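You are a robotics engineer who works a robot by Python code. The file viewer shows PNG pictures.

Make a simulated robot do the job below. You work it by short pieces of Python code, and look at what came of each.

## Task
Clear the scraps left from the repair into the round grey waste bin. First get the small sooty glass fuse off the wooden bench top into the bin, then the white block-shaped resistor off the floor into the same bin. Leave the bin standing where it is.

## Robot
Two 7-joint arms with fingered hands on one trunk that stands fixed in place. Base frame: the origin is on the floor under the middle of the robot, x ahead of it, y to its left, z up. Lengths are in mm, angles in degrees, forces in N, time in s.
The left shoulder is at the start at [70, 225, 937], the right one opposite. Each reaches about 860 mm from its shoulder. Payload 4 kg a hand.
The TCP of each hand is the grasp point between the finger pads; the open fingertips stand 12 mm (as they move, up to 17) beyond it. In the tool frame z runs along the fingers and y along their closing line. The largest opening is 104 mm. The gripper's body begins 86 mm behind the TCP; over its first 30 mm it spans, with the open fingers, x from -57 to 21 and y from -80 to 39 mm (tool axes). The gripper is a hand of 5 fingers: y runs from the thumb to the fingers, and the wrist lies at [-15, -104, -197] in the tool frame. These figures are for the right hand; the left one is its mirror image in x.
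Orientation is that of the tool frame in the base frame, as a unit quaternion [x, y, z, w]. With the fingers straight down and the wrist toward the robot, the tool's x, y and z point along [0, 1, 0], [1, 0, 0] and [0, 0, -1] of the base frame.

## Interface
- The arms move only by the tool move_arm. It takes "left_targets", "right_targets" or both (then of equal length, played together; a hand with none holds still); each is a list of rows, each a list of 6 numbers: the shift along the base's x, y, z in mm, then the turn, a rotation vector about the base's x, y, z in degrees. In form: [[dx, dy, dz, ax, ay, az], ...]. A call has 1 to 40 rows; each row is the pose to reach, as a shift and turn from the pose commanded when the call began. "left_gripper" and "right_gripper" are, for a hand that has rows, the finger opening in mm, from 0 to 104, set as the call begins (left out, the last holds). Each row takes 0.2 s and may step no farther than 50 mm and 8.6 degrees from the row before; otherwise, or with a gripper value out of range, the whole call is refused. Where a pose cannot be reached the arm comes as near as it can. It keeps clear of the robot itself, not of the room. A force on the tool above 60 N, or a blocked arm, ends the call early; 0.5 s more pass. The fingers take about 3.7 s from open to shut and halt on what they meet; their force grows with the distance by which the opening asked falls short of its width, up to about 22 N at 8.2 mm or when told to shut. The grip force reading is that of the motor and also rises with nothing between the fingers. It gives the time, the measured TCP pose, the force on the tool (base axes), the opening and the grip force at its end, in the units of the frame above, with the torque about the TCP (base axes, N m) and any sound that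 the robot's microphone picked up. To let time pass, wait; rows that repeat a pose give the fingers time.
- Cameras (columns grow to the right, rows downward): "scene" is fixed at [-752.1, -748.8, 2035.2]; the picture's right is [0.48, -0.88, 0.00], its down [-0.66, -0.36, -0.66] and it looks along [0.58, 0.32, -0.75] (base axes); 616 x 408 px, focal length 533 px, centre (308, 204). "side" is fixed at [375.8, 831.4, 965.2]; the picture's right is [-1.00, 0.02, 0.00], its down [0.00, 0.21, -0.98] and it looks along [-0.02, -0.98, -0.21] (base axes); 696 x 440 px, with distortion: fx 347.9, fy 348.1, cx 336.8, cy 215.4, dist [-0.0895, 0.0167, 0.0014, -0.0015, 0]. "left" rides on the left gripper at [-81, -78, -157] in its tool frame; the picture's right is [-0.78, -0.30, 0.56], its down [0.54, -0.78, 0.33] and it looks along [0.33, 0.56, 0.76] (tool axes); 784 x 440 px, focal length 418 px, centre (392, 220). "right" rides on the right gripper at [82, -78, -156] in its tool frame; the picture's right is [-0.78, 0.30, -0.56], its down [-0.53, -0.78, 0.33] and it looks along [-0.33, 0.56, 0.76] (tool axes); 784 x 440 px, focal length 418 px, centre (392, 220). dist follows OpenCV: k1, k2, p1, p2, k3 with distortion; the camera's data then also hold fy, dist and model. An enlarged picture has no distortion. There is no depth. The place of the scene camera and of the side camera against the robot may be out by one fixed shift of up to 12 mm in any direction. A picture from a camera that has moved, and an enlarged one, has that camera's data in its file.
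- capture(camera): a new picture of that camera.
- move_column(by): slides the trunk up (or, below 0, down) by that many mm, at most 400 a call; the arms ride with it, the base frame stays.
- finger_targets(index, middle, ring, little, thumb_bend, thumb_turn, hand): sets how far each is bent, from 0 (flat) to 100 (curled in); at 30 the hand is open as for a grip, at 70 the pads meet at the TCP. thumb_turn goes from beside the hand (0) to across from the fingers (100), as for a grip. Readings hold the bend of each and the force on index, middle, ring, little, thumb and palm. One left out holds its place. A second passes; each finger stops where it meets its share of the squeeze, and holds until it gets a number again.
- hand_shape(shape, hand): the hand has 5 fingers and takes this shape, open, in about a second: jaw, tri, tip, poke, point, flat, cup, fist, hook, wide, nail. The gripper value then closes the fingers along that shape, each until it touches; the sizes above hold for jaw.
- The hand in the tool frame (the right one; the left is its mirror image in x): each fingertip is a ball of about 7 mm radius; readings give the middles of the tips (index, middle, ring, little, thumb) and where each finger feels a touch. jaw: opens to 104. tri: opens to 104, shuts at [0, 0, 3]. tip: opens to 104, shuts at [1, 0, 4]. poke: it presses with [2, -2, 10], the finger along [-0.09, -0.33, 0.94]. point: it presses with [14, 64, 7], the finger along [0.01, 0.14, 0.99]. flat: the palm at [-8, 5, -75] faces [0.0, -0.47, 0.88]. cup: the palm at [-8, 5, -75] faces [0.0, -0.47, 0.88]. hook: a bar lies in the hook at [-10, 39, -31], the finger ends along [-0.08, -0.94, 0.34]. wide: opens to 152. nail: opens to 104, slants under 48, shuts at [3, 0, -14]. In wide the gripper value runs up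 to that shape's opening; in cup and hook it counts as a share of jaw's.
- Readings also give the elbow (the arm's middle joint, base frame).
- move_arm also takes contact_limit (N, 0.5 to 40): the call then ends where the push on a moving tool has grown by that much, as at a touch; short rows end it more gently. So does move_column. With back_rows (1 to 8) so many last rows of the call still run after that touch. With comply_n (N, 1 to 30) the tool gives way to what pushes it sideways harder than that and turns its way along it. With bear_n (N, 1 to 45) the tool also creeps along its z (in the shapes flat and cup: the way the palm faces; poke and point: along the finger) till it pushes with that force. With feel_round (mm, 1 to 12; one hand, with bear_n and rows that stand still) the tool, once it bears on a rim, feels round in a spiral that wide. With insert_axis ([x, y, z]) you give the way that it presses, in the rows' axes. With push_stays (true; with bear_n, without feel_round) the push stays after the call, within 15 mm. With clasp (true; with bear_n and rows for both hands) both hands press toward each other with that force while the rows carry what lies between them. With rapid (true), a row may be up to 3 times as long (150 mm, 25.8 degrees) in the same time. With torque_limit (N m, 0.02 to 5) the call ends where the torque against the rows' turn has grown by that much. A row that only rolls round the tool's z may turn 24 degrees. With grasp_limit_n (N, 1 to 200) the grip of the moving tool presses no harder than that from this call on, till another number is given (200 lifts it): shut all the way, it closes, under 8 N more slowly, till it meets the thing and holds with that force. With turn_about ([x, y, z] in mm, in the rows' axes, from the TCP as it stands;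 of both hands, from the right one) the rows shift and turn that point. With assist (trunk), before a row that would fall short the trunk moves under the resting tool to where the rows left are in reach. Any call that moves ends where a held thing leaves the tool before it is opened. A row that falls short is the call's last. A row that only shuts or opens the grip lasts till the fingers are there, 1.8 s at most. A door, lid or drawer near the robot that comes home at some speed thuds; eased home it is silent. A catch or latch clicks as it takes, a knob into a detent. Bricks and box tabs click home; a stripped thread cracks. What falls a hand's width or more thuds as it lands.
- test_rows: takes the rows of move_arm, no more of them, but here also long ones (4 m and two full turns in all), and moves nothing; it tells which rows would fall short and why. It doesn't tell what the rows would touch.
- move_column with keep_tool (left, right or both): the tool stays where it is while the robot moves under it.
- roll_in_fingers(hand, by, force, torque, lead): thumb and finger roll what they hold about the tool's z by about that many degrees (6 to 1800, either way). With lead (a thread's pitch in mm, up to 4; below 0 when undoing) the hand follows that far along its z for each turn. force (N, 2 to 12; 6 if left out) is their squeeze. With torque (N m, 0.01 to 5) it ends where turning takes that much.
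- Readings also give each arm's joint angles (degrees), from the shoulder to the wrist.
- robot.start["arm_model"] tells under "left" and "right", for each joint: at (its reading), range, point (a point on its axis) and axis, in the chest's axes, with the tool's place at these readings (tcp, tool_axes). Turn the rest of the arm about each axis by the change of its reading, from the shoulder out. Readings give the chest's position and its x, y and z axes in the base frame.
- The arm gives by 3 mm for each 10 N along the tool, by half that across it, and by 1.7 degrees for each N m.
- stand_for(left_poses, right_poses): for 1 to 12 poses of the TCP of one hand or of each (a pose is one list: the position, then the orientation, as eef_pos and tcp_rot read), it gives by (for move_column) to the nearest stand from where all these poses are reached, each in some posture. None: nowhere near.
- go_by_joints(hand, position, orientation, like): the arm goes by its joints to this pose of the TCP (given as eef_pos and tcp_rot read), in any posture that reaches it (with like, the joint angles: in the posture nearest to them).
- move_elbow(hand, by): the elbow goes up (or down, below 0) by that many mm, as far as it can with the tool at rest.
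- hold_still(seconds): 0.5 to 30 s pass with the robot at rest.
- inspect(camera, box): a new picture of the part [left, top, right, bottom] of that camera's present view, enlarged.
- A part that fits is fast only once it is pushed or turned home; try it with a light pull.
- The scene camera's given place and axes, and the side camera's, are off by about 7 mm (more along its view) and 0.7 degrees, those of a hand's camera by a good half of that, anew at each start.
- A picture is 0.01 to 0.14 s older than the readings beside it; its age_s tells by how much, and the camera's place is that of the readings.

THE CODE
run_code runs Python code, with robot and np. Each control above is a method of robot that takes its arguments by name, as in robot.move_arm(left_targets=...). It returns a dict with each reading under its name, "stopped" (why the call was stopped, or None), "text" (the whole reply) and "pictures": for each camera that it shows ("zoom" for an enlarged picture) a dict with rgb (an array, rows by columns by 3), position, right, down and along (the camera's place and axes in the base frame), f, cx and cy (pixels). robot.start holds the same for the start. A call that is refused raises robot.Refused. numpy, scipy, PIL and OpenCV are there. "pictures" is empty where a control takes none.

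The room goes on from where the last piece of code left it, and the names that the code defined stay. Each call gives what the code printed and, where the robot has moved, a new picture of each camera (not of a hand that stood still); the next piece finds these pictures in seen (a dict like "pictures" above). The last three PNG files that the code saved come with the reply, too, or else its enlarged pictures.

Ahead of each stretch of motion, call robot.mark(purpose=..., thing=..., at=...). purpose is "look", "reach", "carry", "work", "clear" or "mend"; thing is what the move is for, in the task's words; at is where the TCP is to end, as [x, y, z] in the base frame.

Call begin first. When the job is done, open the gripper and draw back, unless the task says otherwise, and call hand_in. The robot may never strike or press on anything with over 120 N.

Request:
begin()

```text
The code runs in /workdir/runs/start0.
t: 0.0
left_eef_pos: [544.2, -97.1, 1129.2]
left_tcp_rot: [0.707, 0.708, 0.0, 0.0]
left_wrist_force: [-0.2, -0.4, 0.1]
left_moment: [0.04, 0.01, 0.01]
left_grip_width: 103.6
left_finger_force: 0.1
left_shape: jaw
left_bend: [30.0, 30.0, 30.0, 30.0, 30.0, 97.0]
left_finger forces: [0.0, 0.1, 0.1, 0.1, 0.0, 0.0]
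left_fingertips: [[-6.3, 58.2, 3.3], [11.5, 59.0, 3.8], [28.7, 59.7, -0.2], [43.1, 57.2, -19.3], [0.2, -59.5, 1.6]]
left_joint angles: [132.4, -11.9, -78.4, 37.6, -95.1, 100.6, -130.5]
left_elbow: [304.1, 140.2, 1155.7]
right_eef_pos: [404.9, -457.0, 1172.3]
right_tcp_rot: [0.707, 0.707, 0.0, 0.0]
right_wrist_force: [0.8, -0.5, 0.2]
right_moment: [-0.01, 0.0, -0.02]
right_grip_width: 103.9
right_finger_force: 0.0
right_shape: jaw
right_bend: [30.0, 30.0, 30.0, 30.0, 30.0, 97.0]
right_finger forces: [0.1, 0.1, 0.0, 0.0, 0.0, 0.1]
right_fingertips: [[5.8, 58.2, 2.3], [-10.6, 59.6, 4.1], [-27.5, 58.7, -0.4], [-43.7, 57.3, -19.2], [-0.5, -59.4, 2.2]]
right_joint angles: [2.3, 128.6, 35.6, 69.5, 120.9, -95.5, 3.9]
right_elbow: [80.2, -476.7, 1152.1]
trunk travel left (down, up): [-432.0, 508.0]
chest position: [0.0, -0.4, 935.0]
chest axes: [[1.0, -0.0004, -0.0001], [0.0004, 1.0, 0.0002], [0.0001, -0.0002, 1.0]]
at 0 s; pictures: scene, right, left, side
```

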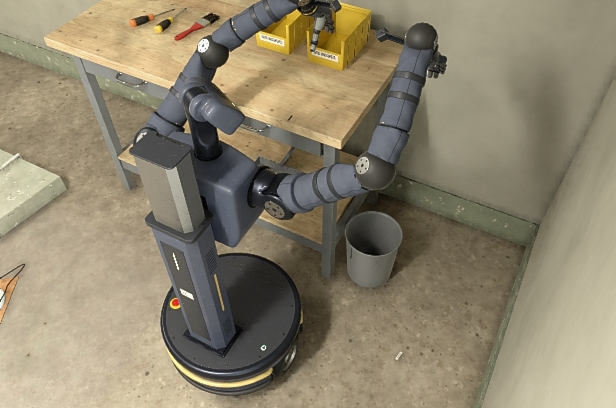

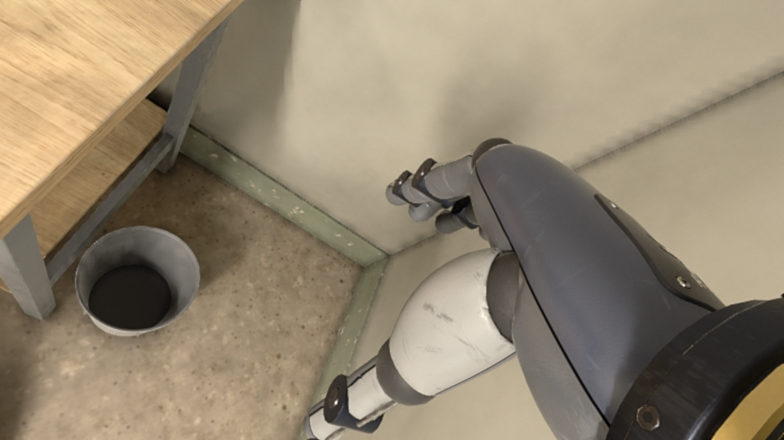

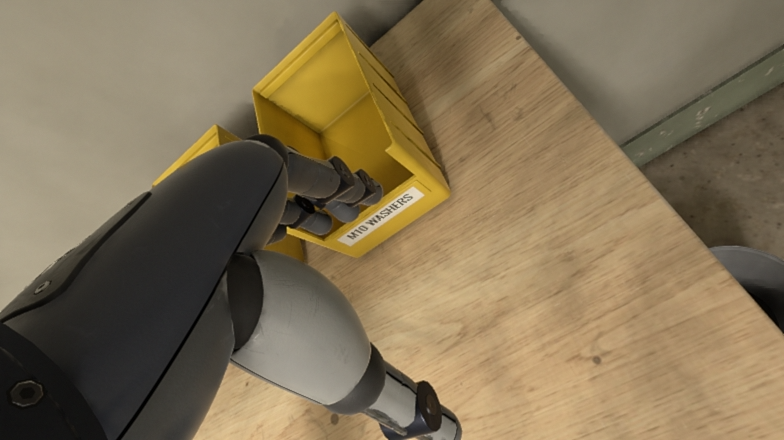

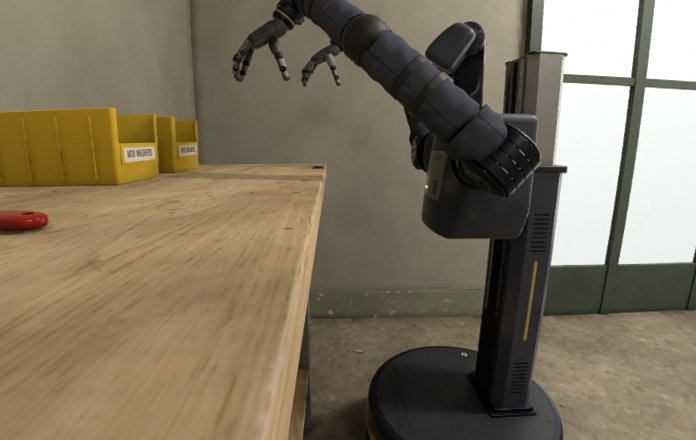

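```python
from PIL import Image
import json
print(robot.start.keys())
print(json.dumps(robot.start['arm_model'],default=lambda x: np.asarray(x).tolist()))
for k,p in robot.start['pictures'].items():
    print(k,{a:b for a,b in p.items() if a!='rgb'})
def save(p,name):
    Image.fromarray(np.asarray(p['rgb']).astype(np.uint8)).save(name)
z1=robot.inspect(camera='scene',box=[250,85,350,155])['pictures']['zoom']; save(z1,'z1.png')
z2=robot.inspect(camera='scene',box=[365,330,435,380])['pictures']['zoom']; save(z2,'z2.png')
z3=robot.inspect(camera='side',box=[270,140,370,210])['pictures']['zoom']; save(z3,'z3.png')
for z in (z1,z2,z3): print({a:b for a,b in z.items() if a!='rgb'}, z['rgb'].shape)
```

```text
dict_keys(['stopped', 'text', 't', 'left_eef_pos', 'left_tcp_rot', 'left_wrist_force', 'left_moment', 'left_grip_width', 'left_finger_force', 'left_shape', 'left_bend', 'left_finger forces', 'left_fingertips', 'left_joint angles', 'left_elbow', 'right_eef_pos', 'right_tcp_rot', 'right_wrist_force', 'right_moment', 'right_grip_width', 'right_finger_force', 'right_shape', 'right_bend', 'right_finger forces', 'right_fingertips', 'right_joint angles', 'right_elbow', 'trunk travel left (down, up)', 'chest position', 'chest axes', 'pictures', 'arm_model'])
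{"left": {"at": [132.43, -11.85, -78.41, 37.62, -95.06, 100.58, -130.47], "range": [[-66.0, 170.0], [-23.0, 147.0], [-147.0, 147.0], [2.0, 144.0], [-164.0, 164.0], [-115.0, 115.0], [-172.0, 172.0]], "point": [[69.9, 155.2, 0.0], [69.9, 225.2, 0.0], [141.4, 204.9, 65.4], [302.5, 138.3, 218.2], [355.4, 76.8, 278.8], [439.4, -80.8, 390.7], [472.5, -80.9, 346.8]], "axis": [[0.0, -1.0, 0.0002], [-0.6748, 0.0002, 0.738], [-0.7222, 0.2053, -0.6605], [0.6306, -0.1968, -0.7507], [-0.3986, 0.7478, -0.5309], [0.6077, 0.6489, 0.4579], [-0.602, 0.0004, 0.7985]], "slides": [false, false, false, false, false, false, false], "tcp": [543.9, -95.9, 193.5], "tool_axes": [[0.0004, 1.0, -0.0002], [1.0, -0.0004, 0.0003], [0.0003, -0.0002, -1.0]]}, "right": {"at": [2.25, 128.62, 35.61, 69.51, 120.93, -95.49, 3.86], "range": [[-66.0, 170.0], [-23.0, 147.0], [-147.0, 147.0], [2.0, 144.0], [-164.0, 164.0], [-115.0, 115.0], [-172.0, 172.0]], "point": [[69.9, -154.8, 0.1], [69.9, -224.8, 0.1], [67.4, -302.1, 61.9], [77.6, -475.3, 215.7], [144.6, -485.8, 290.9], [299.6, -471.7, 433.0], [332.7, -471.7, 389.1]], "axis": [[0.0, -1.0, 0.0002], [-0.9992, 0.0, -0.0394], [-0.0246, -0.7812, 0.6238], [-0.6068, 0.5076, 0.6117], [0.7356, 0.067, 0.6741], [0.0535, -0.9977, 0.0408], [0.6019, -0.0004, -0.7986]], "slides": [false, false, false, false, false, false, false], "tcp": [404.1, -456.8, 235.7], "tool_axes": [[0.0003, 1.0, -0.0003], [1.0, -0.0003, 0.0001], [0.0001, -0.0003, -1.0]]}}
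scene {'position': array([-752.1, -748.8, 2035.2]), 'right': array([ 0.4827, -0.8758,  0.    ]), 'down': array([-0.6573, -0.3623, -0.6609]), 'along': array([ 0.5788,  0.319 , -0.7505]), 'f': 532.7, 'cx': 308.0, 'cy': 204.0, 'age_s': 0.043}
right {'position': array([ 325.2, -374.1, 1328.8]), 'right': array([ 0.295 , -0.7769,  0.5561]), 'down': array([-0.7765, -0.5341, -0.3343]), 'along': array([ 0.5567, -0.3332, -0.7609]), 'f': 418.0, 'cx': 392.0, 'cy': 220.0, 'age_s': 0.047}
left {'position': array([ 466.6, -177.1, 1288. ]), 'right': array([-0.2961, -0.7754, -0.5577]), 'down': array([-0.7767,  0.5353, -0.3319]), 'along': array([ 0.5559,  0.335 , -0.7608]), 'f': 418.0, 'cx': 392.0, 'cy': 220.0, 'age_s': 0.029}
side {'position': array([375.8, 831.4, 965.2]), 'right': array([-0.9998,  0.0178,  0.    ]), 'down': array([ 0.0037,  0.2098, -0.9777]), 'along': array([-0.0174, -0.9776, -0.2098]), 'f': 347.9, 'cx': 336.8, 'cy': 215.4, 'fy': 348.1, 'dist': array([-0.0895,  0.0167,  0.0014, -0.0015,  0.    ]), 'model': 'radial', 'age_s': 0.037}
{'position': array([-752.1, -748.8, 2035.2]), 'right': array([ 0.4827, -0.8758,  0.    ]), 'down': array([-0.6573, -0.3623, -0.6609]), 'along': array([ 0.5788,  0.319 , -0.7505]), 'f': 3105.1, 'cx': 354.6, 'cy': 693.6, 'age_s': 0.043} (408, 616, 3)
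{'position': array([-752.1, -748.8, 2035.2]), 'right': array([ 0.4827, -0.8758,  0.    ]), 'down': array([-0.6573, -0.3623, -0.6609]), 'along': array([ 0.5788,  0.319 , -0.7505]), 'f': 4347.2, 'cx': -442.7, 'cy': -1028.2, 'age_s': 0.043} (408, 616, 3)
{'position': array([375.8, 831.4, 965.2]), 'right': array([-0.9998,  0.0178,  0.    ]), 'down': array([ 0.0037,  0.2098, -0.9777]), 'along': array([-0.0174, -0.9776, -0.2098]), 'f': 2174.4, 'cx': 453.3, 'cy': 474.5, 'age_s': 0.037} (441, 696, 3)
at 0 s; pictures: z1.png, z2.png, z3.png
```

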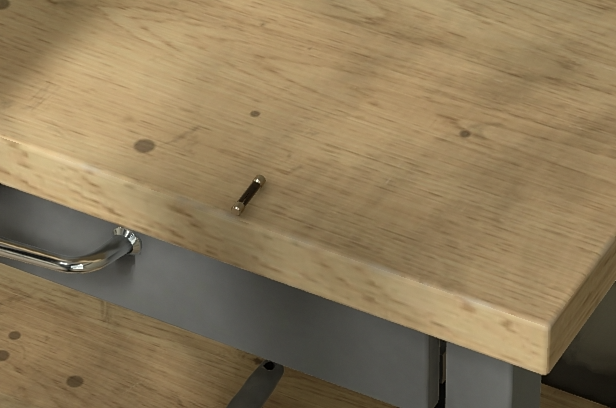

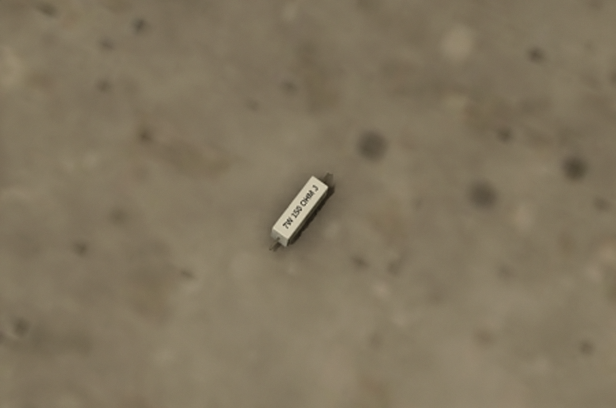

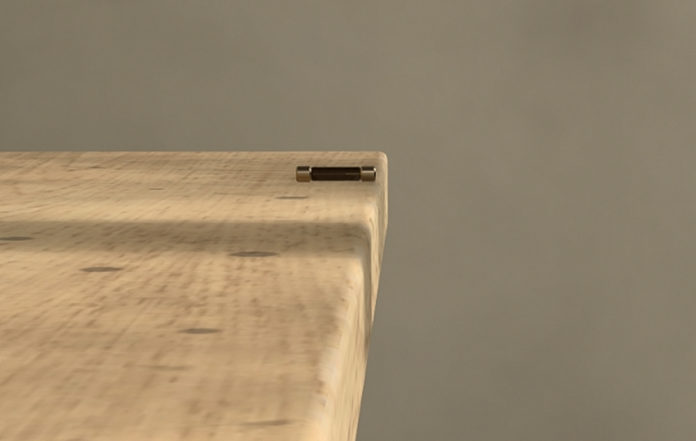

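```python
import cv2
from scipy.spatial.transform import Rotation as Rot
np.set_printoptions(precision=2,suppress=True,linewidth=160)
def ray(p,u,v):
    if 'dist' in p and p.get('dist') is not None:
        K=np.array([[p['f'],0,p['cx']],[0,p['fy'],p['cy']],[0,0,1]])
        x,y=cv2.undistortPoints(np.array([[[u,v]]],float),K,np.asarray(p['dist']))[0,0]
    else:
        x=(u-p['cx'])/p['f']; y=(v-p['cy'])/p['f']
    d=np.asarray(p['along'])+x*np.asarray(p['right'])+y*np.asarray(p['down'])
    return np.asarray(p['position'],float), d/np.linalg.norm(d)
def onz(p,u,v,z):
    o,d=ray(p,u,v); return o+d*(z-o[2])/d[2]
def tri(*rs):
    A=np.zeros((3,3));b=np.zeros(3)
    for o,d in rs:
        M=np.eye(3)-np.outer(d,d);A+=M;b+=M@o
    x=np.linalg.solve(A,b)
    return x,[float(np.linalg.norm(np.cross(x-o,d))) for o,d in rs]
def proj(p,X):
    d=np.asarray(X,float)-p['position']
    return np.array([p['cx']+p['f']*(d@p['right'])/(d@p['along']),p['cy']+p['f']*(d@p['down'])/(d@p['along'])])
print('fuse near',tri(ray(z1,237.5,209),ray(z3,369,173.5)))
print('fuse far',tri(ray(z1,260,181),ray(z3,303,174)))
print('bench corner',tri(ray(z1,551,322),ray(z3,386,153)))
print('res',onz(z2,280,235,9),onz(z2,321,182,9),onz(z2,272,249,4),onz(z2,331,175,4))
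S=robot.start['pictures']
z4=robot.inspect(camera='scene',box=[315,195,435,295])['pictures']['zoom']; save(z4,'z4.png')
z5=robot.inspect(camera='right',box=[0,190,260,360])['pictures']['zoom']; save(z5,'z5.png')
z6=robot.inspect(camera='side',box=[310,320,410,380])['pictures']['zoom']; save(z6,'z6.png')
```

```text
fuse near (array([397.77, -37.72, 904.92]), [5.615290070632763, 5.615290070632565])
fuse far (array([424.12, -37.05, 905.2 ]), [6.0486804206871465, 6.048680420687243])
bench corner (array([ 395.77, -233.54,  902.64]), [8.857247592851481, 8.857247592851481])
res [ 254.07 -602.35    9.  ] [ 290.   -609.42    9.  ] [ 247.82 -601.36    4.  ] [ 298.48 -612.03    4.  ]
at 0 s; pictures: z4.png, z5.png, z6.png
```

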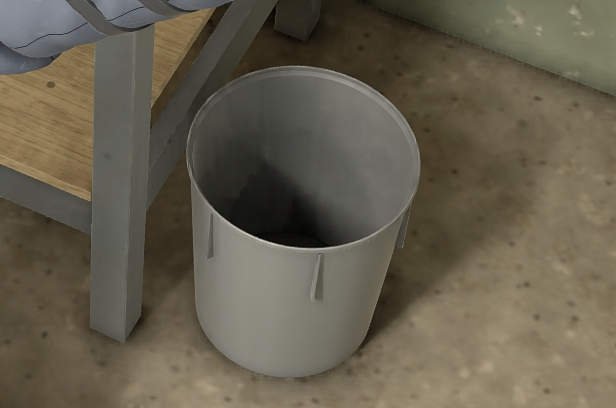

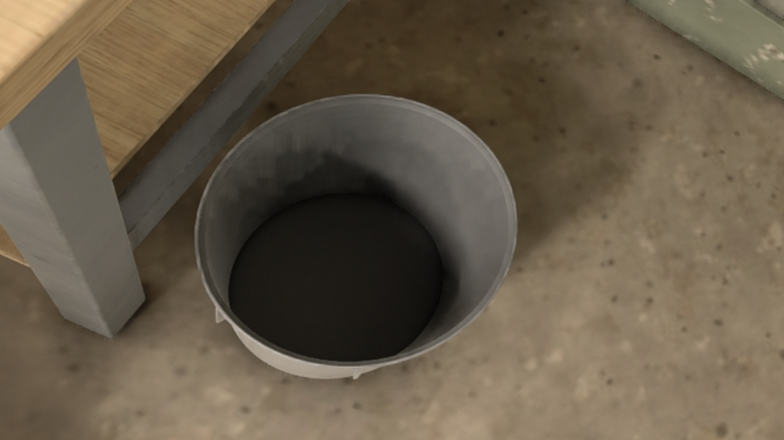

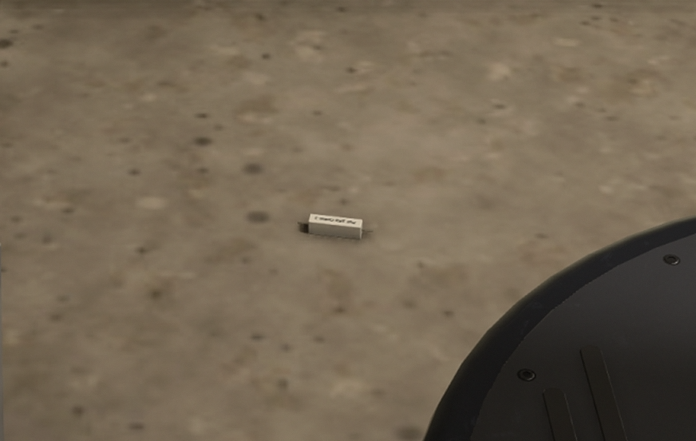

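```python
st=robot.start
def tips(r,h):
    R=Rot.from_quat(r[h+'_tcp_rot']); return R.apply(np.array(r[h+'_fingertips']))+np.array(r[h+'_eef_pos'])
from PIL import ImageDraw
def over(p,pts,name,rad=7):
    im=Image.fromarray(np.asarray(p['rgb']).astype(np.uint8)); d=ImageDraw.Draw(im)
    for X in pts:
        u,v=proj(p,X); r=rad*p['f']/((np.asarray(X)-p['position'])@p['along'])
        d.ellipse([u-r,v-r,u+r,v+r],outline=(255,0,0))
        print(name,np.round([u,v,r],1))
    im.save(name)
a=robot.inspect(camera='side',box=[225,30,350,105])['pictures']['zoom']
over(a,list(tips(st,'left'))+list(tips(st,'right')),'a.png')
b=robot.inspect(camera='scene',box=[280,0,370,62])['pictures']['zoom']
over(b,list(tips(st,'left')),'b.png')
c=robot.inspect(camera='scene',box=[385,35,475,97])['pictures']['zoom']
over(c,list(tips(st,'right')),'c.png')
print('res',tri(ray(z2,300.5,208),ray(z6,335.5,220)))
print('leg',tri(ray(z4,125,343),ray(z5,112,337)))
from scipy.optimize import least_squares
pts4=[(187,152),(292,66),(421,170),(315,251),(220,91),(385,100),(385,227),(225,222)]
pts5=[(195,238),(365,94),(518,220),(340,368),(240,141),(470,133),(470,320),(232,317)]
def res(x):
    r=[]
    for p,pts in ((z4,pts4),(z5,pts5)):
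        for u,v in pts:
            P=onz(p,u,v,x[2]); r.append(np.hypot(P[0]-x[0],P[1]-x[1])-x[3])
    return r
s=least_squares(res,[550,-350,280,110]);print(s.x,s.fun)
```

```text
a.png [102.2 284.4  15. ]
a.png [ 90.8 278.5  15.3]
a.png [ 78.8 261.8  15.6]
a.png [ 73.2 209.2  15.9]
a.png [352.7 278.9  15. ]
a.png [451.7 311.4  10.8]
a.png [451.4 318.6  10.7]
a.png [454.4 315.6  10.6]
a.png [457.7 289.9  10.5]
a.png [633.5 313.4  10.8]
b.png [381.6 245.6  14.7]
b.png [349.2 236.   14.6]
b.png [318.2 218.5  14.6]
b.png [290.  177.   14.7]
b.png [253.2 361.1  15.3]
c.png [294.5 301.4  17. ]
c.png [332.7 314.7  17. ]
c.png [373.2 318.7  17.1]
c.png [419.  293.5  17.3]
c.png [204.3 462.5  17.8]
res (array([ 256.97, -603.25,   18.26]), [10.035052267783938, 10.035052267784089])
leg (array([ 450.29, -193.24,   29.89]), [5.274793844603206, 5.274793844603315])
[ 574.15 -324.74  301.4   116.3 ] [-2.19  3.26  5.99  2.53 -2.07  3.08  1.89 -0.26  2.08 -0.04 -3.95 -0.24  2.13 -5.68 -4.95 -1.6 ]
at 0 s; pictures: a.png, b.png, c.png
```

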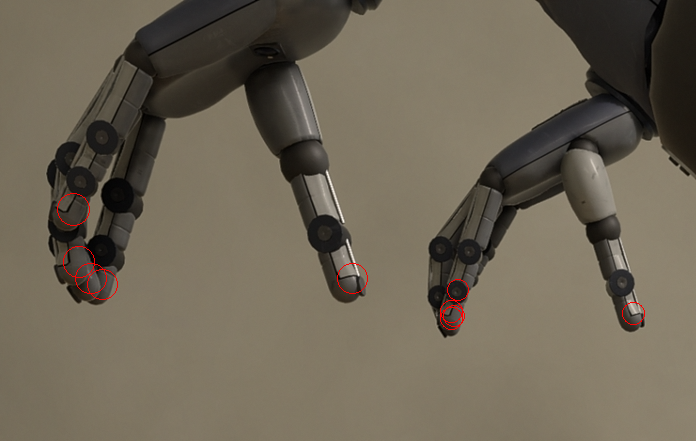

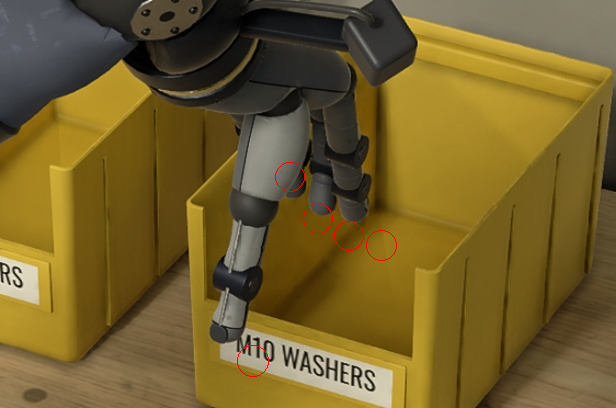

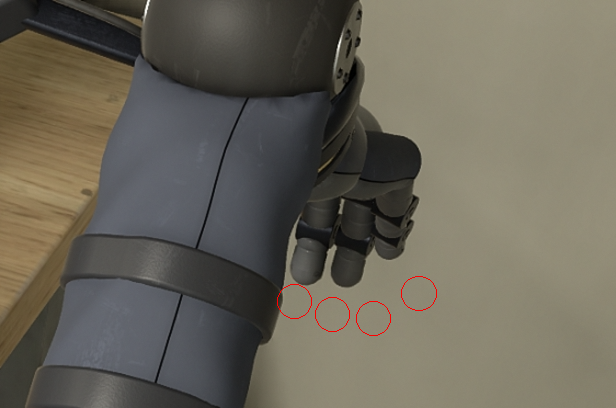

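```python
d=robot.inspect(camera='right',box=[280,130,620,440])['pictures']['zoom']
over(d,list(tips(st,'right')),'d.png')
e=robot.inspect(camera='left',box=[260,150,660,440])['pictures']['zoom']
over(e,list(tips(st,'left')),'e.png')
f=robot.inspect(camera='scene',box=[250,0,450,160])['pictures']['zoom']; save(f,'f.png')
for h in ('left','right'):
    p=S[h]; R=Rot.from_quat(st[h+'_tcp_rot'])
    print(h,R.inv().apply(p['position']-np.array(st[h+'_eef_pos'])),[np.round(R.inv().apply(p[k]),4).tolist() for k in('right','down','along')])
```

```text
d.png [342.3  93.7  18.6]
d.png [372.5 116.   18. ]
d.png [411.2 137.1  17.9]
d.png [475.8 146.7  18.6]
d.png [244.9 431.4  26. ]
e.png [268.9  71.6  19.9]
e.png [231.6  97.7  19.3]
e.png [189.5 117.8  19. ]
e.png [124.4 127.8  20. ]
e.png [376.5 433.7  27.9]
left [ -79.89  -77.71 -158.8 ] [[-0.775, -0.2972, 0.5577], [0.5364, -0.7759, 0.3319], [0.3342, 0.5564, 0.7608]]
right [  82.9  -79.7 -156.5] [[-0.7769, 0.295, -0.5561], [-0.5341, -0.7765, 0.3343], [-0.3332, 0.5567, 0.7609]]
at 0 s; pictures: d.png, e.png, f.png
```

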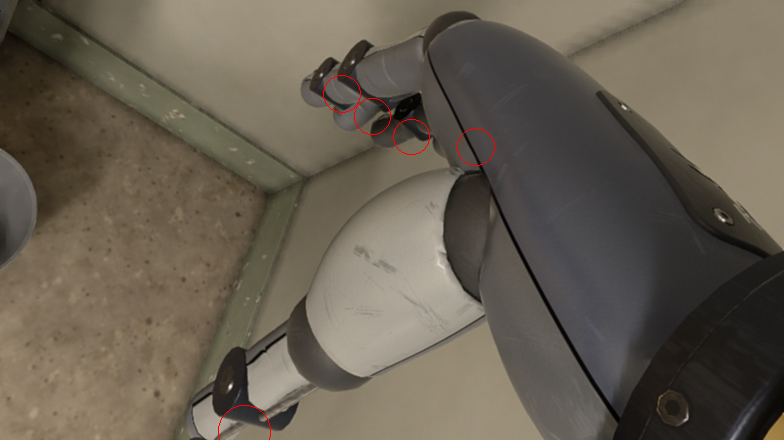

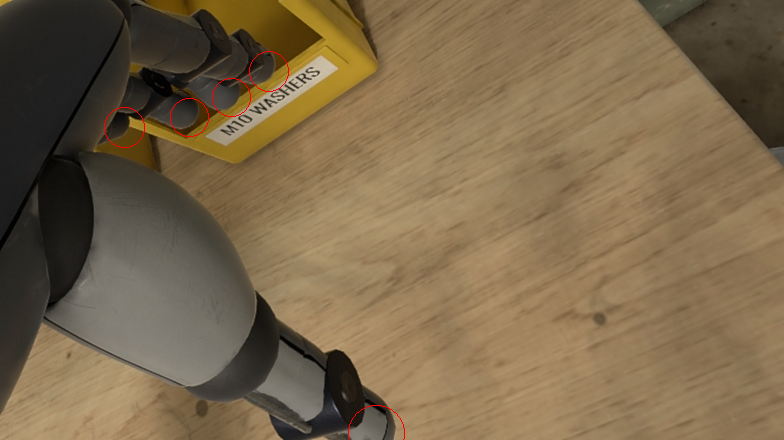

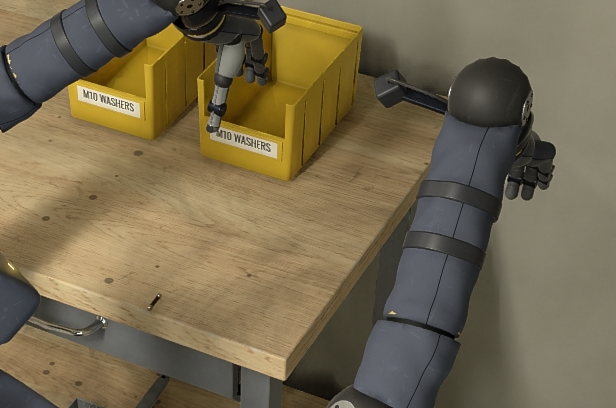

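```python
CAMS=['scene','side','left','right']
def corr(p,cam,x):
    i=CAMS.index(cam); t=x[6*i:6*i+3]; w=x[6*i+3:6*i+6]
    A=np.stack([p['right'],p['down'],p['along']],1)
    q=dict(p); q['position']=p['position']+A@t+(x[24:27] if i<2 else 0)
    B=A@Rot.from_rotvec(np.radians(w)).as_matrix()
    q['right'],q['down'],q['along']=B[:,0],B[:,1],B[:,2]
    return q
TL=tips(st,'left');TR=tips(st,'right')
known=[('side',a,(98,290),TL[0],1.2),('side',a,(346,287),TL[4],1.2),('side',a,(631,320),TR[4],1.2),
('scene',b,(353,207),TL[0],1.2),('scene',b,(321,200),TL[1],1.2),('scene',b,(224,328),TL[4],1.2),
('scene',c,(308,268),TR[1],1.2),('scene',c,(347,271),TR[2],1.2),('scene',c,(390,245),TR[3],1.2),
('right',d,(319,90),TR[0],1.),('right',d,(350,113),TR[1],1.),('right',d,(389,131),TR[2],1.),('right',d,(213,428),TR[4],1.5),
('left',e,(258,67),TL[0],1.),('left',e,(221,92),TL[1],1.),('left',e,(181,112),TL[2],1.),('left',e,(370,428),TL[4],1.5)]
ties={'fn':[('scene',z1,(237.5,209)),('side',z3,(369,173.5))],
'ff':[('scene',z1,(260,181)),('side',z3,(303,174))],
'corner':[('scene',z1,(551,322)),('side',z3,(386,153))],
'res':[('scene',z2,(300.5,208)),('side',z6,(335.5,220))],
'leg':[('scene',z4,(125,343)),('right',z5,(112,337))],
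'k1':[('scene',z1,(465,133.5)),('left',e,(600,319))],
'k2':[('scene',z1,(255,114)),('side',z3,(292,197.5))],
'k3':[('scene',z1,(144,146)),('side',z3,(253,254))],
'lab1':[('scene',f,(277,144)),('left',e,(322,55))],
'lab2':[('scene',f,(277,158.5)),('left',e,(338,68))],
}
zfix={'res':(9.5,1.),'leg':(0,1.)}
zbench={'fn':3.1,'ff':3.1,'k1':0,'k2':0,'k3':0}
def bundle(verbose=True):
    names=list(ties)
    x0=np.concatenate([np.zeros(27),[900]]+[tri(*[ray(p,*uv) for _,p,uv in ties[n]])[0] for n in names])
    def err(cam,p,uv,X,x):
        q=corr(p,cam,x); return (proj(q,X)-np.array(uv))*((X-q['position'])@q['along'])/q['f']
    def fun(x):
        r=[]
        for i in range(4):
            r+=list(x[6*i:6*i+3]/(np.array([5,5,8]) if i<2 else np.array([4,4,5])))+list(x[6*i+3:6*i+6]/(0.6 if i<2 else 0.35))
        r+=list(x[24:27]/6)
        for cam,p,uv,X,s in known: r+=list(err(cam,p,uv,X,x)/s)
        for j,n in enumerate(names):
            X=x[28+3*j:31+3*j]
            for cam,p,uv in ties[n]: r+=list(err(cam,p,uv,X,x)/(2.0 if n in('corner','leg') else 0.7))
            if n in zfix: r.append((X[2]-zfix[n][0])/zfix[n][1])
            if n in zbench: r.append((X[2]-zbench[n]-x[27])/0.3)
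        return np.array(r)
    s=least_squares(fun,x0)
    sd=np.sqrt(np.diag(np.linalg.inv(s.jac.T@s.jac)))
    P={n:s.x[28+3*j:31+3*j] for j,n in enumerate(names)}
    if verbose:
        print('cost',s.cost,'max',np.abs(s.fun).max(),'bench z',s.x[27],sd[27]); print(s.x[:24].reshape(4,6),s.x[24:27])
        for j,n in enumerate(names): print(n,P[n],sd[28+3*j:31+3*j])
    return s.x,P
X,P=bundle()
def binfit():
    def res(x):
        r=[]
        for p,pts in ((corr(z4,'scene',X),pts4),(corr(z5,'right',X),pts5)):
            for u,v in pts:
                Q=onz(p,u,v,x[2]); r.append(np.hypot(Q[0]-x[0],Q[1]-x[1])-x[3])
        return r
    s=least_squares(res,[550,-350,280,110]);print('bin',s.x,s.fun); return s.x
BIN=binfit()
sc=corr(S['scene'],'scene',X)
print('res ends',onz(corr(z2,'scene',X),280,235,9.5),onz(corr(z2,'scene',X),321,182,9.5))
print('walls',onz(sc,526,247,0),onz(sc,474,405,0),onz(sc,400,200,0))
print('bench',onz(sc,44,38,X[27]),onz(sc,342,141,X[27]))
def quat(h,tilt=0):
    R0=Rot.from_matrix(np.array([[0,1,0],[1,0,0],[0,0,-1.]]).T)
    return (Rot.from_euler('z',h,degrees=True)*R0*Rot.from_euler('x',tilt,degrees=True)).as_quat()
for nm,pos,h in (('fuse',[412,-25,895],90),('bin',[570,-330,220],90),('bin',[570,-330,220],60),('res',[260,-585,-5],79),('res',[260,-585,-5],-101)):
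    print(nm,h,robot.stand_for(right_poses=[list(pos)+quat(h).tolist()])['text'])
```

```text
cost 980.34941654062 max 25.6037150884552 bench z 904.83216575992 0.9661087803640444
[[  2.25   4.69  15.12  -0.65  -0.43   1.02]
 [ -4.81 -18.44   8.14  -1.23   0.68   0.02]
 [  1.74  -0.14  -2.84  -0.55   0.51   0.04]
 [  8.59  -0.11  -0.26  -0.45  -0.02  -0.27]] [  8.8  -12.75  14.15]
fn [394.06 -55.65 908.34] [1.12 1.18 0.98]
ff [420.27 -54.96 908.34] [1.12 1.16 0.98]
corner [ 390.13 -249.16  904.18] [1.94 2.28 1.8 ]
res [ 243.02 -607.52    9.98] [3.82 2.75 0.98]
leg [ 443.6  -196.44   -0.12] [3.81 3.22 1.  ]
k1 [ 509.57 -136.25  904.7 ] [1.33 1.   1.  ]
k2 [439.18 -32.87 907.18] [1.14 1.19 0.98]
k3 [431.63  28.19 901.79] [1.2  1.27 1.01]
lab1 [721.5  -71.   954.73] [3.94 1.96 3.63]
lab2 [722.45 -70.62 930.64] [3.73 1.91 3.52]
bin [ 576.21 -330.07  263.83  118.62] [ 1.    1.1   0.3   0.24  0.03 -3.13 -2.07  0.25 -0.28  0.86  2.87  1.87  0.15 -1.23  0.82 -2.79]
res ends [ 225.33 -603.76    9.5 ] [ 260.53 -611.12    9.5 ]
walls [1025.15 -926.55   -0.  ] [ 194.96 -931.34    0.  ] [1025.93 -296.79    0.  ]
bench [ 384.45 1033.2   904.83] [ 386.3  -251.89  904.83]
fuse 90 by: 0.0
bin 90 by: -400.0
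bin 60 by: -400.0
res 79 by: -400.0
res -101 by: -400.0
at 0 s; pictures: scene, side
```

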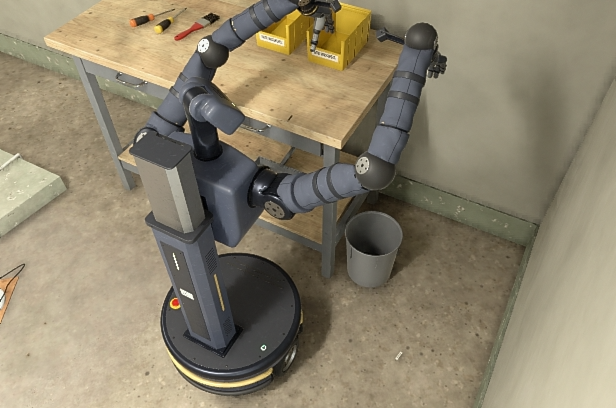

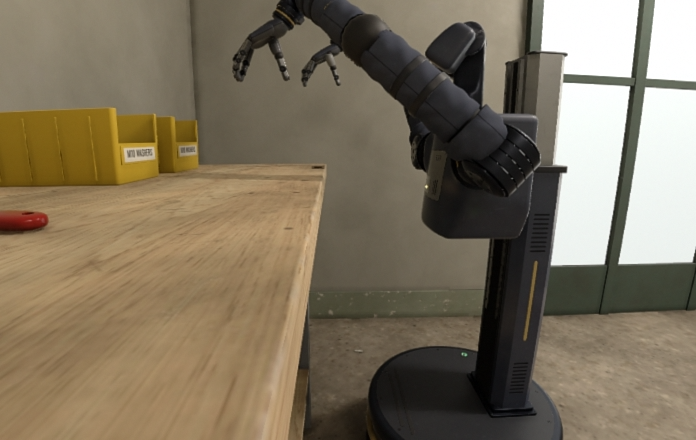

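```python
ties.pop('k2');ties.pop('k3')
X,P=bundle()
for uv in ((255,114),(144,146)):
    Q=onz(corr(z1,'scene',X),*uv,X[27]); print(Q,proj(corr(z3,'side',X),Q))
BIN=binfit()
sc=corr(S['scene'],'scene',X)
print('res ends',onz(corr(z2,'scene',X),280,235,9.5),onz(corr(z2,'scene',X),321,182,9.5))
print('walls',onz(sc,526,247,0),onz(sc,474,405,0),onz(sc,400,200,0))
print('bench',onz(sc,44,38,X[27]),onz(sc,342,141,X[27]))
```

```text
cost 11.246184764599974 max 1.8366932536938774 bench z 899.6810825880224 0.9989495817041587
[[ 2.63  3.42  0.53 -0.32  0.04  0.79]
 [ 0.61 -1.69 -3.08  0.1  -0.06  0.04]
 [ 2.08  1.62 -0.2  -0.03  0.36 -0.11]
 [ 7.35  0.19  0.5  -0.39  0.32 -0.34]] [-2.09 -3.81 -0.74]
fn [392.22 -54.87 902.8 ] [1.15 1.19 1.  ]
ff [418.94 -54.18 902.8 ] [1.15 1.17 1.  ]
corner [ 389.36 -249.81  900.16] [1.96 2.28 1.8 ]
res [ 246.69 -615.11    9.67] [3.82 2.77 0.98]
leg [ 448.33 -203.21   -0.1 ] [3.82 3.23 1.  ]
k1 [ 514.03 -135.23  899.65] [1.37 1.02 1.03]
lab1 [724.29 -71.09 955.04] [3.99 1.96 3.62]
lab2 [725.82 -70.64 930.54] [3.79 1.9  3.51]
[473.36 -20.17 899.68] [158.05 188.71]
[418.69  21.84 899.68] [293.1  197.42]
bin [ 579.86 -335.74  264.75  118.93] [ 0.53  1.79  1.08  0.82 -0.38 -1.72 -1.66  0.62 -0.04  0.48  1.78  1.42  0.18 -2.01 -0.22 -2.68]
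res ends [ 228.85 -611.47    9.5 ] [ 264.3  -618.91    9.5 ]
walls [1038.01 -937.93    0.  ] [ 198.28 -939.99    0.  ] [1037.61 -304.41    0.  ]
bench [ 384.84 1035.01  899.68] [ 389.98 -251.4   899.68]
at 0 s; pictures: none, as the robot has not moved
```

```python
AM=st['arm_model']
def fk(h,q,cz=935.):
    m=AM[h]; R=np.eye(3); t=np.zeros(3); pts=[]
    for i in range(7):
        p=np.array(m['point'][i]); ax=np.array(m['axis'][i]); ax=ax/np.linalg.norm(ax)
        pts.append(R@p+t)
        Ri=Rot.from_rotvec(ax*np.radians(q[i]-m['at'][i])).as_matrix()
        t=R@(p-Ri@p)+t; R=R@Ri
    o=np.array([0,0,cz])
    return R@np.array(m['tcp'])+t+o, Rot.from_matrix(R@np.array(m['tool_axes']).T), np.array(pts)+o
def ik(h,pos,qt,q0,cz=935.,w=0.02):
    lo,hi=np.array(AM[h]['range']).T
    def fun(q):
        p,R,_=fk(h,q,cz); return np.r_[p-pos,np.degrees((R*Rot.from_quat(qt).inv()).as_rotvec())*3,w*(q-q0)]
    s=least_squares(fun,np.clip(q0,lo+1e-3,hi-1e-3),bounds=(lo,hi)); return s.x,np.abs(s.fun[:6]).max()
def bez(ctrl,s):
    c=[np.array(k,float) for k in ctrl]
    while len(c)>1: c=[c[i]*(1-s)+c[i+1]*s for i in range(len(c)-1)]
    return c[0]
def ease(n):
    s=np.arange(1,n+1)/n; return 0.25*s+0.75*(3*s*s-2*s**3)
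def path(p0,q0,ctrl,q1,n):
    rv=np.degrees((Rot.from_quat(q1)*Rot.from_quat(q0).inv()).as_rotvec())
    rows=np.array([np.r_[bez([p0]+list(ctrl),s)-np.array(p0),rv*s] for s in ease(n)])
    dd=np.diff(np.vstack([np.zeros(6),rows]),axis=0)
    print('max step',np.linalg.norm(dd[:,:3],axis=1).max().round(1),np.linalg.norm(dd[:,3:],axis=1).max().round(1))
    return rows.tolist()
def sim(h,p0,q0,rows,j0,cz=935.,every=3):
    j=np.array(j0,float)
    for i,r in enumerate(rows):
        j,er=ik(h,np.array(p0)+r[:3],(Rot.from_rotvec(np.radians(r[3:]))*Rot.from_quat(q0)).as_quat(),j,cz)
        if i%every==0 or i==len(rows)-1:
            p,_,pts=fk(h,j,cz); print(i,j.round(0),round(er,1),'el',pts[3].round(0),'wr',pts[5].round(0),'tcp',p.round(0))
    return j
pL,qL=st['left_eef_pos'],st['left_tcp_rot'];pR,qR=st['right_eef_pos'],st['right_tcp_rot']
for tgt,h in (([250,330,1130],0),([250,450,1130],30),([250,550,1130],50)):
    rl=path(pL,qL,[[470,200,1130],tgt],quat(h),22)
    sim('left',pL,qL,rl,st['left_joint angles'],every=7); print(robot.test_rows(left_targets=rl))
rr=path(pR,qR,[[408,-120,1100],[409,-54.5,955]],quat(91),22)
sim('right',pR,qR,rr,st['right_joint angles'],every=5); print(robot.test_rows(right_targets=rr,left_targets=rl))
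```

```text
max step 32.6 0.0
0 [ 132.  -10.  -78.   41.  -95.  101. -129.] 0.0 el [ 305.  150. 1155.] wr [ 437.  -73. 1326.] tcp [ 542.  -88. 1129.]
7 [ 131.   22.  -74.   80.  -89.  108. -121.] 0.0 el [ 302.  330. 1146.] wr [ 378.   89. 1327.] tcp [ 483.   74. 1130.]
14 [ 145.   54.  -76.  102.  -72.  115. -126.] 0.0 el [ 188.  480. 1110.] wr [ 250.  266. 1327.] tcp [ 354.  251. 1130.]
21 [ 170.   70.  -92.  108.  -61.  115. -135.] 12.8 el [  93.  530. 1062.] wr [ 147.  355. 1313.] tcp [ 263.  322. 1124.]
{'stopped': None, 'text': 'left hand would fall short: row 20, 21, 22 (row 20: joint 1, 6 at its end (1 is at the shoulder); short by 18.0 mm and 0.0 degrees; another posture of the arm reaches the last pose; with assist the robot looks for a place from which the rows are in reach)\nleft fingertips at the last pose, as now bent (base frame): [[308.0, 325.0, 1128.0], [309.0, 342.0, 1127.0], [310.0, 359.0, 1131.0], [307.0, 374.0, 1150.0], [191.0, 331.0, 1129.0]]', 'left hand would fall short': 'row 20, 21, 22 (row 20: joint 1, 6 at its end (1 is at the shoulder); short by 18.0 mm and 0.0 degrees; another posture of the arm reaches the last pose; with assist the robot looks for a place from which the rows are in reach)', 'left fingertips at the last pose, as now bent (base frame)': [[308.0, 325.0, 1128.0], [309.0, 342.0, 1127.0], [310.0, 359.0, 1131.0], [307.0, 374.0, 1150.0], [191.0, 331.0, 1129.0]], 'pictures': {}}
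max step 38.8 1.9
0 [ 132.  -10.  -78.   40.  -95.  101. -129.] 0.0 el [ 305.  149. 1155.] wr [ 437.  -74. 1326.] tcp [ 542.  -88. 1129.]
7 [ 133.   21.  -76.   80.  -90.  112. -114.] 0.0 el [ 297.  328. 1152.] wr [ 377.   84. 1327.] tcp [ 483.   86. 1130.]
14 [ 165.   57. -103.  101.  -74.  115. -120.] 0.0 el [ 125.  490. 1125.] wr [ 252.  292. 1327.] tcp [ 354.  317. 1130.]
21 [ 170.   84.  -92.  108.  -86.  115. -138.] 57.7 el [ 80. 551. 989.] wr [ 140.  445. 1275.] tcp [ 302.  446. 1120.]
{'stopped': None, 'text': 'left hand would fall short: row 16, 17, 18, 19, 20, 21, 22 (row 16: joint 1, 6 at its end (1 is at the shoulder); short by 17.0 mm and 1.0 degrees; another posture of the arm reaches the last pose; with assist the robot looks for a place from which the rows are in reach)\nleft fingertips at the last pose, as now bent (base frame): [[303.0, 475.0, 1128.0], [296.0, 490.0, 1127.0], [288.0, 505.0, 1131.0], [278.0, 517.0, 1150.0], [199.0, 422.0, 1129.0]]', 'left hand would fall short': 'row 16, 17, 18, 19, 20, 21, 22 (row 16: joint 1, 6 at its end (1 is at the shoulder); short by 17.0 mm and 1.0 degrees; another posture of the arm reaches the last pose; with assist the robot looks for a place from which the rows are in reach)', 'left fingertips at the last pose, as now bent (base frame)': [[303.0, 475.0, 1128.0], [296.0, 490.0, 1127.0], [288.0, 505.0, 1131.0], [278.0, 517.0, 1150.0], [199.0, 422.0, 1129.0]], 'pictures': {}}
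max step 45.0 3.1
0 [ 132.  -10.  -78.   40.  -95.  101. -129.] 0.0 el [ 304.  148. 1155.] wr [ 437.  -74. 1326.] tcp [ 542.  -88. 1129.]
7 [ 134.   21.  -77.   79.  -91.  115. -110.] 0.0 el [ 294.  327. 1156.] wr [ 378.   82. 1327.] tcp [ 483.   96. 1130.]
14 [ 170.   60. -112.   99.  -81.  115. -118.] 14.0 el [ 109.  500. 1114.] wr [ 265.  328. 1320.] tcp [ 368.  370. 1126.]
21 [ 170.   88.  -93.  101. -112.  115. -149.] 67.2 el [ 76. 554. 965.] wr [ 146.  507. 1264.] tcp [ 306.  574. 1123.]
{'stopped': None, 'text': 'left hand would fall short: row 15, 16, 17, 18, 19, 20, 21, 22 (row 15: joint 1, 6 at its end (1 is at the shoulder); short by 34.0 mm and 2.0 degrees; another posture of the arm reaches the last pose; with assist the robot looks for a place from which the rows are in reach)\nleft fingertips at the last pose, as now bent (base frame): [[292.0, 591.0, 1128.0], [279.0, 603.0, 1127.0], [267.0, 615.0, 1131.0], [254.0, 622.0, 1150.0], [212.0, 506.0, 1129.0]]', 'left hand would fall short': 'row 15, 16, 17, 18, 19, 20, 21, 22 (row 15: joint 1, 6 at its end (1 is at the shoulder); short by 34.0 mm and 2.0 degrees; another posture of the arm reaches the last pose; with assist the robot looks for a place from which the rows are in reach)', 'left fingertips at the last pose, as now bent (base frame)': [[292.0, 591.0, 1128.0], [279.0, 603.0, 1127.0], [267.0, 615.0, 1131.0], [254.0, 622.0, 1150.0], [212.0, 506.0, 1129.0]], 'pictures': {}}
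max step 31.5 5.7
0 [  2. 129.  36.  71. 122. -95.   4.] 0.0 el [  78. -475. 1151.] wr [ 301. -464. 1367.] tcp [ 405. -446. 1170.]
5 [  0. 128.  42.  87. 131. -88.   7.] 0.0 el [  84. -476. 1150.] wr [ 312. -378. 1337.] tcp [ 406. -330. 1140.]
10 [-11. 132.  52. 100. 141. -73.  -2.] 0.0 el [ 128. -460. 1160.] wr [ 345. -273. 1279.] tcp [ 407. -188. 1082.]
15 [-28. 138.  61. 105. 148. -62. -21.] 0.0 el [ 198. -435. 1156.] wr [ 391. -197. 1209.] tcp [ 409.  -93. 1011.]
20 [-40. 141.  66. 105. 150. -60. -37.] 0.0 el [ 248. -417. 1137.] wr [ 423. -161. 1157.] tcp [409. -57. 960.]
21 [-41. 142.  67. 105. 150. -60. -38.] 0.0 el [ 252. -415. 1135.] wr [ 426. -159. 1152.] tcp [409. -54. 955.]
{'stopped': None, 'text': 'left hand would fall short: row 15, 16, 17, 18, 19, 20, 21, 22 (row 15: joint 1, 6 at its end (1 is at the shoulder); short by 34.0 mm and 2.0 degrees; another posture of the arm reaches the last pose; with assist the robot looks for a place from which the rows are in reach)\nleft fingertips at the last pose, as now bent (base frame): [[292.0, 591.0, 1128.0], [279.0, 603.0, 1127.0], [267.0, 615.0, 1131.0], [254.0, 622.0, 1150.0], [212.0, 506.0, 1129.0]]\nright fingertips at the last pose, as now bent (base frame): [[401.0, 3.0, 952.0], [418.0, 5.0, 951.0], [435.0, 5.0, 955.0], [450.0, 3.0, 974.0], [409.0, -114.0, 953.0]]', 'left hand would fall short': 'row 15, 16, 17, 18, 19, 20, 21, 22 (row 15: joint 1, 6 at its end (1 is at the shoulder); short by 34.0 mm and 2.0 degrees; another posture of the arm reaches the last pose; with assist the robot looks for a place from which the rows are in reach)', 'left fingertips at the last pose, as now bent (base frame)': [[292.0, 591.0, 1128.0], [279.0, 603.0, 1127.0], [267.0, 615.0, 1131.0], [254.0, 622.0, 1150.0], [212.0, 506.0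, 1129.0]], 'right fingertips at the last pose, as now bent (base frame)': [[401.0, 3.0, 952.0], [418.0, 5.0, 951.0], [435.0, 5.0, 955.0], [450.0, 3.0, 974.0], [409.0, -114.0, 953.0]], 'pictures': {}}
at 0 s; pictures: scene, side
```

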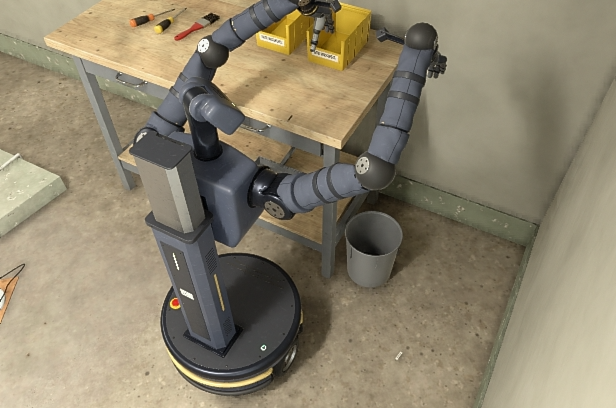

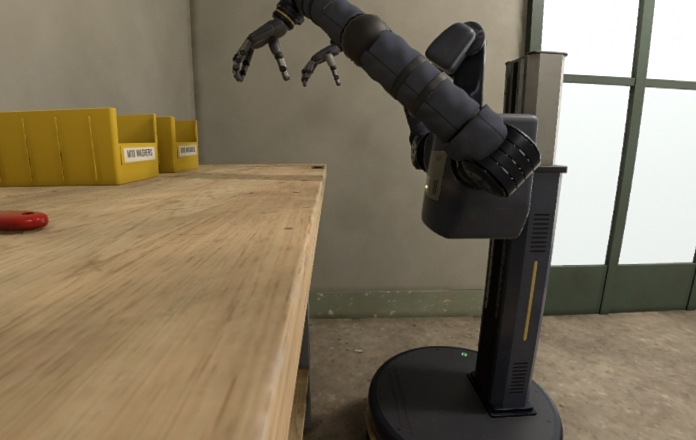

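```python
for tgt,h in (([265,300,1100],-40),([265,340,1080],-30)):
    rl=path(pL,qL,[[450,170,1130],tgt],quat(h),18)
    sim('left',pL,qL,rl,st['left_joint angles'],every=6); print(robot.test_rows(left_targets=rl)['text'])
j=np.array([-41,142,67,105,150,-60,-38.])
seq=[([409,-54,955],91,[[409,-54,892]],91,935),([409,-54,892],91,[[409,-54,1000],[480,-440,980]],78,935),([480,-440,560],78,[[570,-350,480],[578,-345,170]],78,515),
([578,-345,170],78,[[578,-345,500],[300,-600,450],[247,-615,50]],78,515),([247,-615,50],78,[[247,-615,-8]],78,515)]
for p0,h0,ctrl,h1,cz in seq:
    rows=path(p0,quat(h0),ctrl,quat(h1),16); j=sim('right',p0,quat(h0),rows,j,cz,every=5)
```

```text
max step 37.4 3.1
0 [ 132.   -9.  -78.   42.  -95.  101. -129.] 0.0 el [ 306.  154. 1155.] wr [ 436.  -70. 1326.] tcp [ 540.  -86. 1129.]
6 [ 129.   25.  -69.   84.  -86.  105. -131.] 0.0 el [ 305.  349. 1132.] wr [ 370.  112. 1323.] tcp [ 467.   73. 1126.]
12 [ 126.   56.  -54.  104.  -65.  111. -148.] 0.0 el [ 222.  491. 1061.] wr [ 258.  307. 1309.] tcp [ 339.  239. 1111.]
17 [ 130.   70.  -52.  107.  -51.  115. -157.] 0.0 el [ 162.  529. 1027.] wr [ 195.  379. 1297.] tcp [ 265.  300. 1100.]
every row is in reach
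left fingertips at the last pose, as now bent (base frame): [[305.0, 259.0, 1098.0], [317.0, 271.0, 1097.0], [329.0, 284.0, 1101.0], [336.0, 297.0, 1120.0], [220.0, 339.0, 1099.0]]
max step 39.8 2.3
0 [ 132.   -9.  -78.   42.  -95.  101. -129.] 0.0 el [ 306.  154. 1155.] wr [ 436.  -70. 1326.] tcp [ 540.  -86. 1129.]
6 [ 129.   26.  -70.   85.  -86.  106. -128.] 0.0 el [ 303.  350. 1133.] wr [ 367.  111. 1321.] tcp [ 467.   78. 1124.]
12 [ 127.   61.  -56.  107.  -67.  113. -144.] 0.0 el [ 204.  504. 1051.] wr [ 249.  320. 1296.] tcp [ 339.  264. 1099.]
17 [ 140.   78.  -65.  109.  -55.  115. -158.] 0.0 el [ 119.  544. 1007.] wr [ 182.  405. 1277.] tcp [ 265.  340. 1080.]
every row is in reach
left fingertips at the last pose, as now bent (base frame): [[312.0, 307.0, 1078.0], [321.0, 321.0, 1077.0], [331.0, 335.0, 1081.0], [336.0, 350.0, 1100.0], [214.0, 371.0, 1079.0]]
max step 5.4 0.0
0 [-41. 142.  67. 105. 150. -60. -38.] 0.0 el [ 252. -415. 1134.] wr [ 426. -158. 1151.] tcp [409. -54. 953.]
5 [-42. 141.  66. 107. 148. -57. -38.] 0.0 el [ 255. -418. 1129.] wr [ 426. -158. 1131.] tcp [409. -54. 934.]
10 [-44. 141.  64. 110. 146. -54. -38.] 0.0 el [ 260. -421. 1122.] wr [ 426. -158. 1105.] tcp [409. -54. 908.]
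15 [-45. 140.  63. 112. 145. -52. -39.] 0.0 el [ 263. -422. 1117.] wr [ 426. -158. 1089.] tcp [409. -54. 892.]
max step 44.6 1.1
0 [-44. 140.  63. 111. 145. -52. -38.] 0.0 el [ 262. -422. 1119.] wr [ 425. -159. 1094.] tcp [409. -54. 897.]
5 [-39. 135.  64. 107. 148. -62. -37.] 0.0 el [ 233. -444. 1122.] wr [ 426. -201. 1147.] tcp [417. -96. 949.]
10 [-36. 120.  60.  92. 145. -84. -49.] 0.0 el [ 183. -502. 1076.] wr [ 448. -375. 1179.] tcp [ 449. -270.  982.]
15 [ -40.  118.   57.   62.  141. -102.  -70.] 0.0 el [ 188. -507. 1059.] wr [ 473. -545. 1177.] tcp [ 480. -440.  980.]
max step 39.0 0.0
0 [ -41.  119.   57.   62.  141. -101.  -70.] 0.0 el [ 190. -507.  639.] wr [ 477. -541.  753.] tcp [ 484. -436.  556.]
5 [-50. 121.  57.  68. 142. -88. -71.] 0.0 el [ 218. -500.  625.] wr [ 524. -495.  679.] tcp [ 531. -390.  482.]
10 [-66. 126.  48.  71. 149. -65. -83.] 0.0 el [ 262. -484.  586.] wr [ 562. -458.  509.] tcp [ 569. -353.  312.]
15 [-66. 134.  24.  81. 164. -36. -96.] 24.6 el [ 293. -455.  595.] wr [ 531. -418.  399.] tcp [ 560. -343.  190.]
max step 63.8 0.0
0 [-66. 133.  27.  78. 164. -42. -96.] 18.2 el [ 290. -458.  594.] wr [ 541. -427.  413.] tcp [ 564. -344.  206.]
5 [-40. 120.  23.  79. 155. -71. -88.] 0.0 el [ 194. -506.  636.] wr [ 498. -516.  571.] tcp [ 505. -411.  374.]
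10 [  13.  109.  -45.   82.  152.  -76. -115.] 0.0 el [  62. -542.  609.] wr [ 315. -671.  483.] tcp [ 322. -566.  285.]
15 [   9.   83.  -61.   54.  153.  -70. -140.] 0.0 el [  89. -550.  459.] wr [ 240. -720.  247.] tcp [ 247. -615.   50.]
max step 5.0 0.0
0 [   9.   83.  -61.   54.  153.  -70. -140.] 0.0 el [  89. -550.  457.] wr [ 240. -720.  246.] tcp [ 247. -615.   49.]
5 [  10.   79.  -61.   50.  152.  -71. -141.] 0.0 el [  93. -546.  439.] wr [ 240. -720.  228.] tcp [ 247. -615.   31.]
10 [  11.   74.  -61.   44.  150.  -72. -143.] 0.0 el [ 100. -538.  413.] wr [ 240. -720.  204.] tcp [ 247. -615.    7.]
15 [  13.   71.  -61.   39.  148.  -74. -144.] 0.0 el [ 106. -531.  396.] wr [ 240. -720.  189.] tcp [ 247. -615.   -8.]
at 0 s; pictures: scene, side
```

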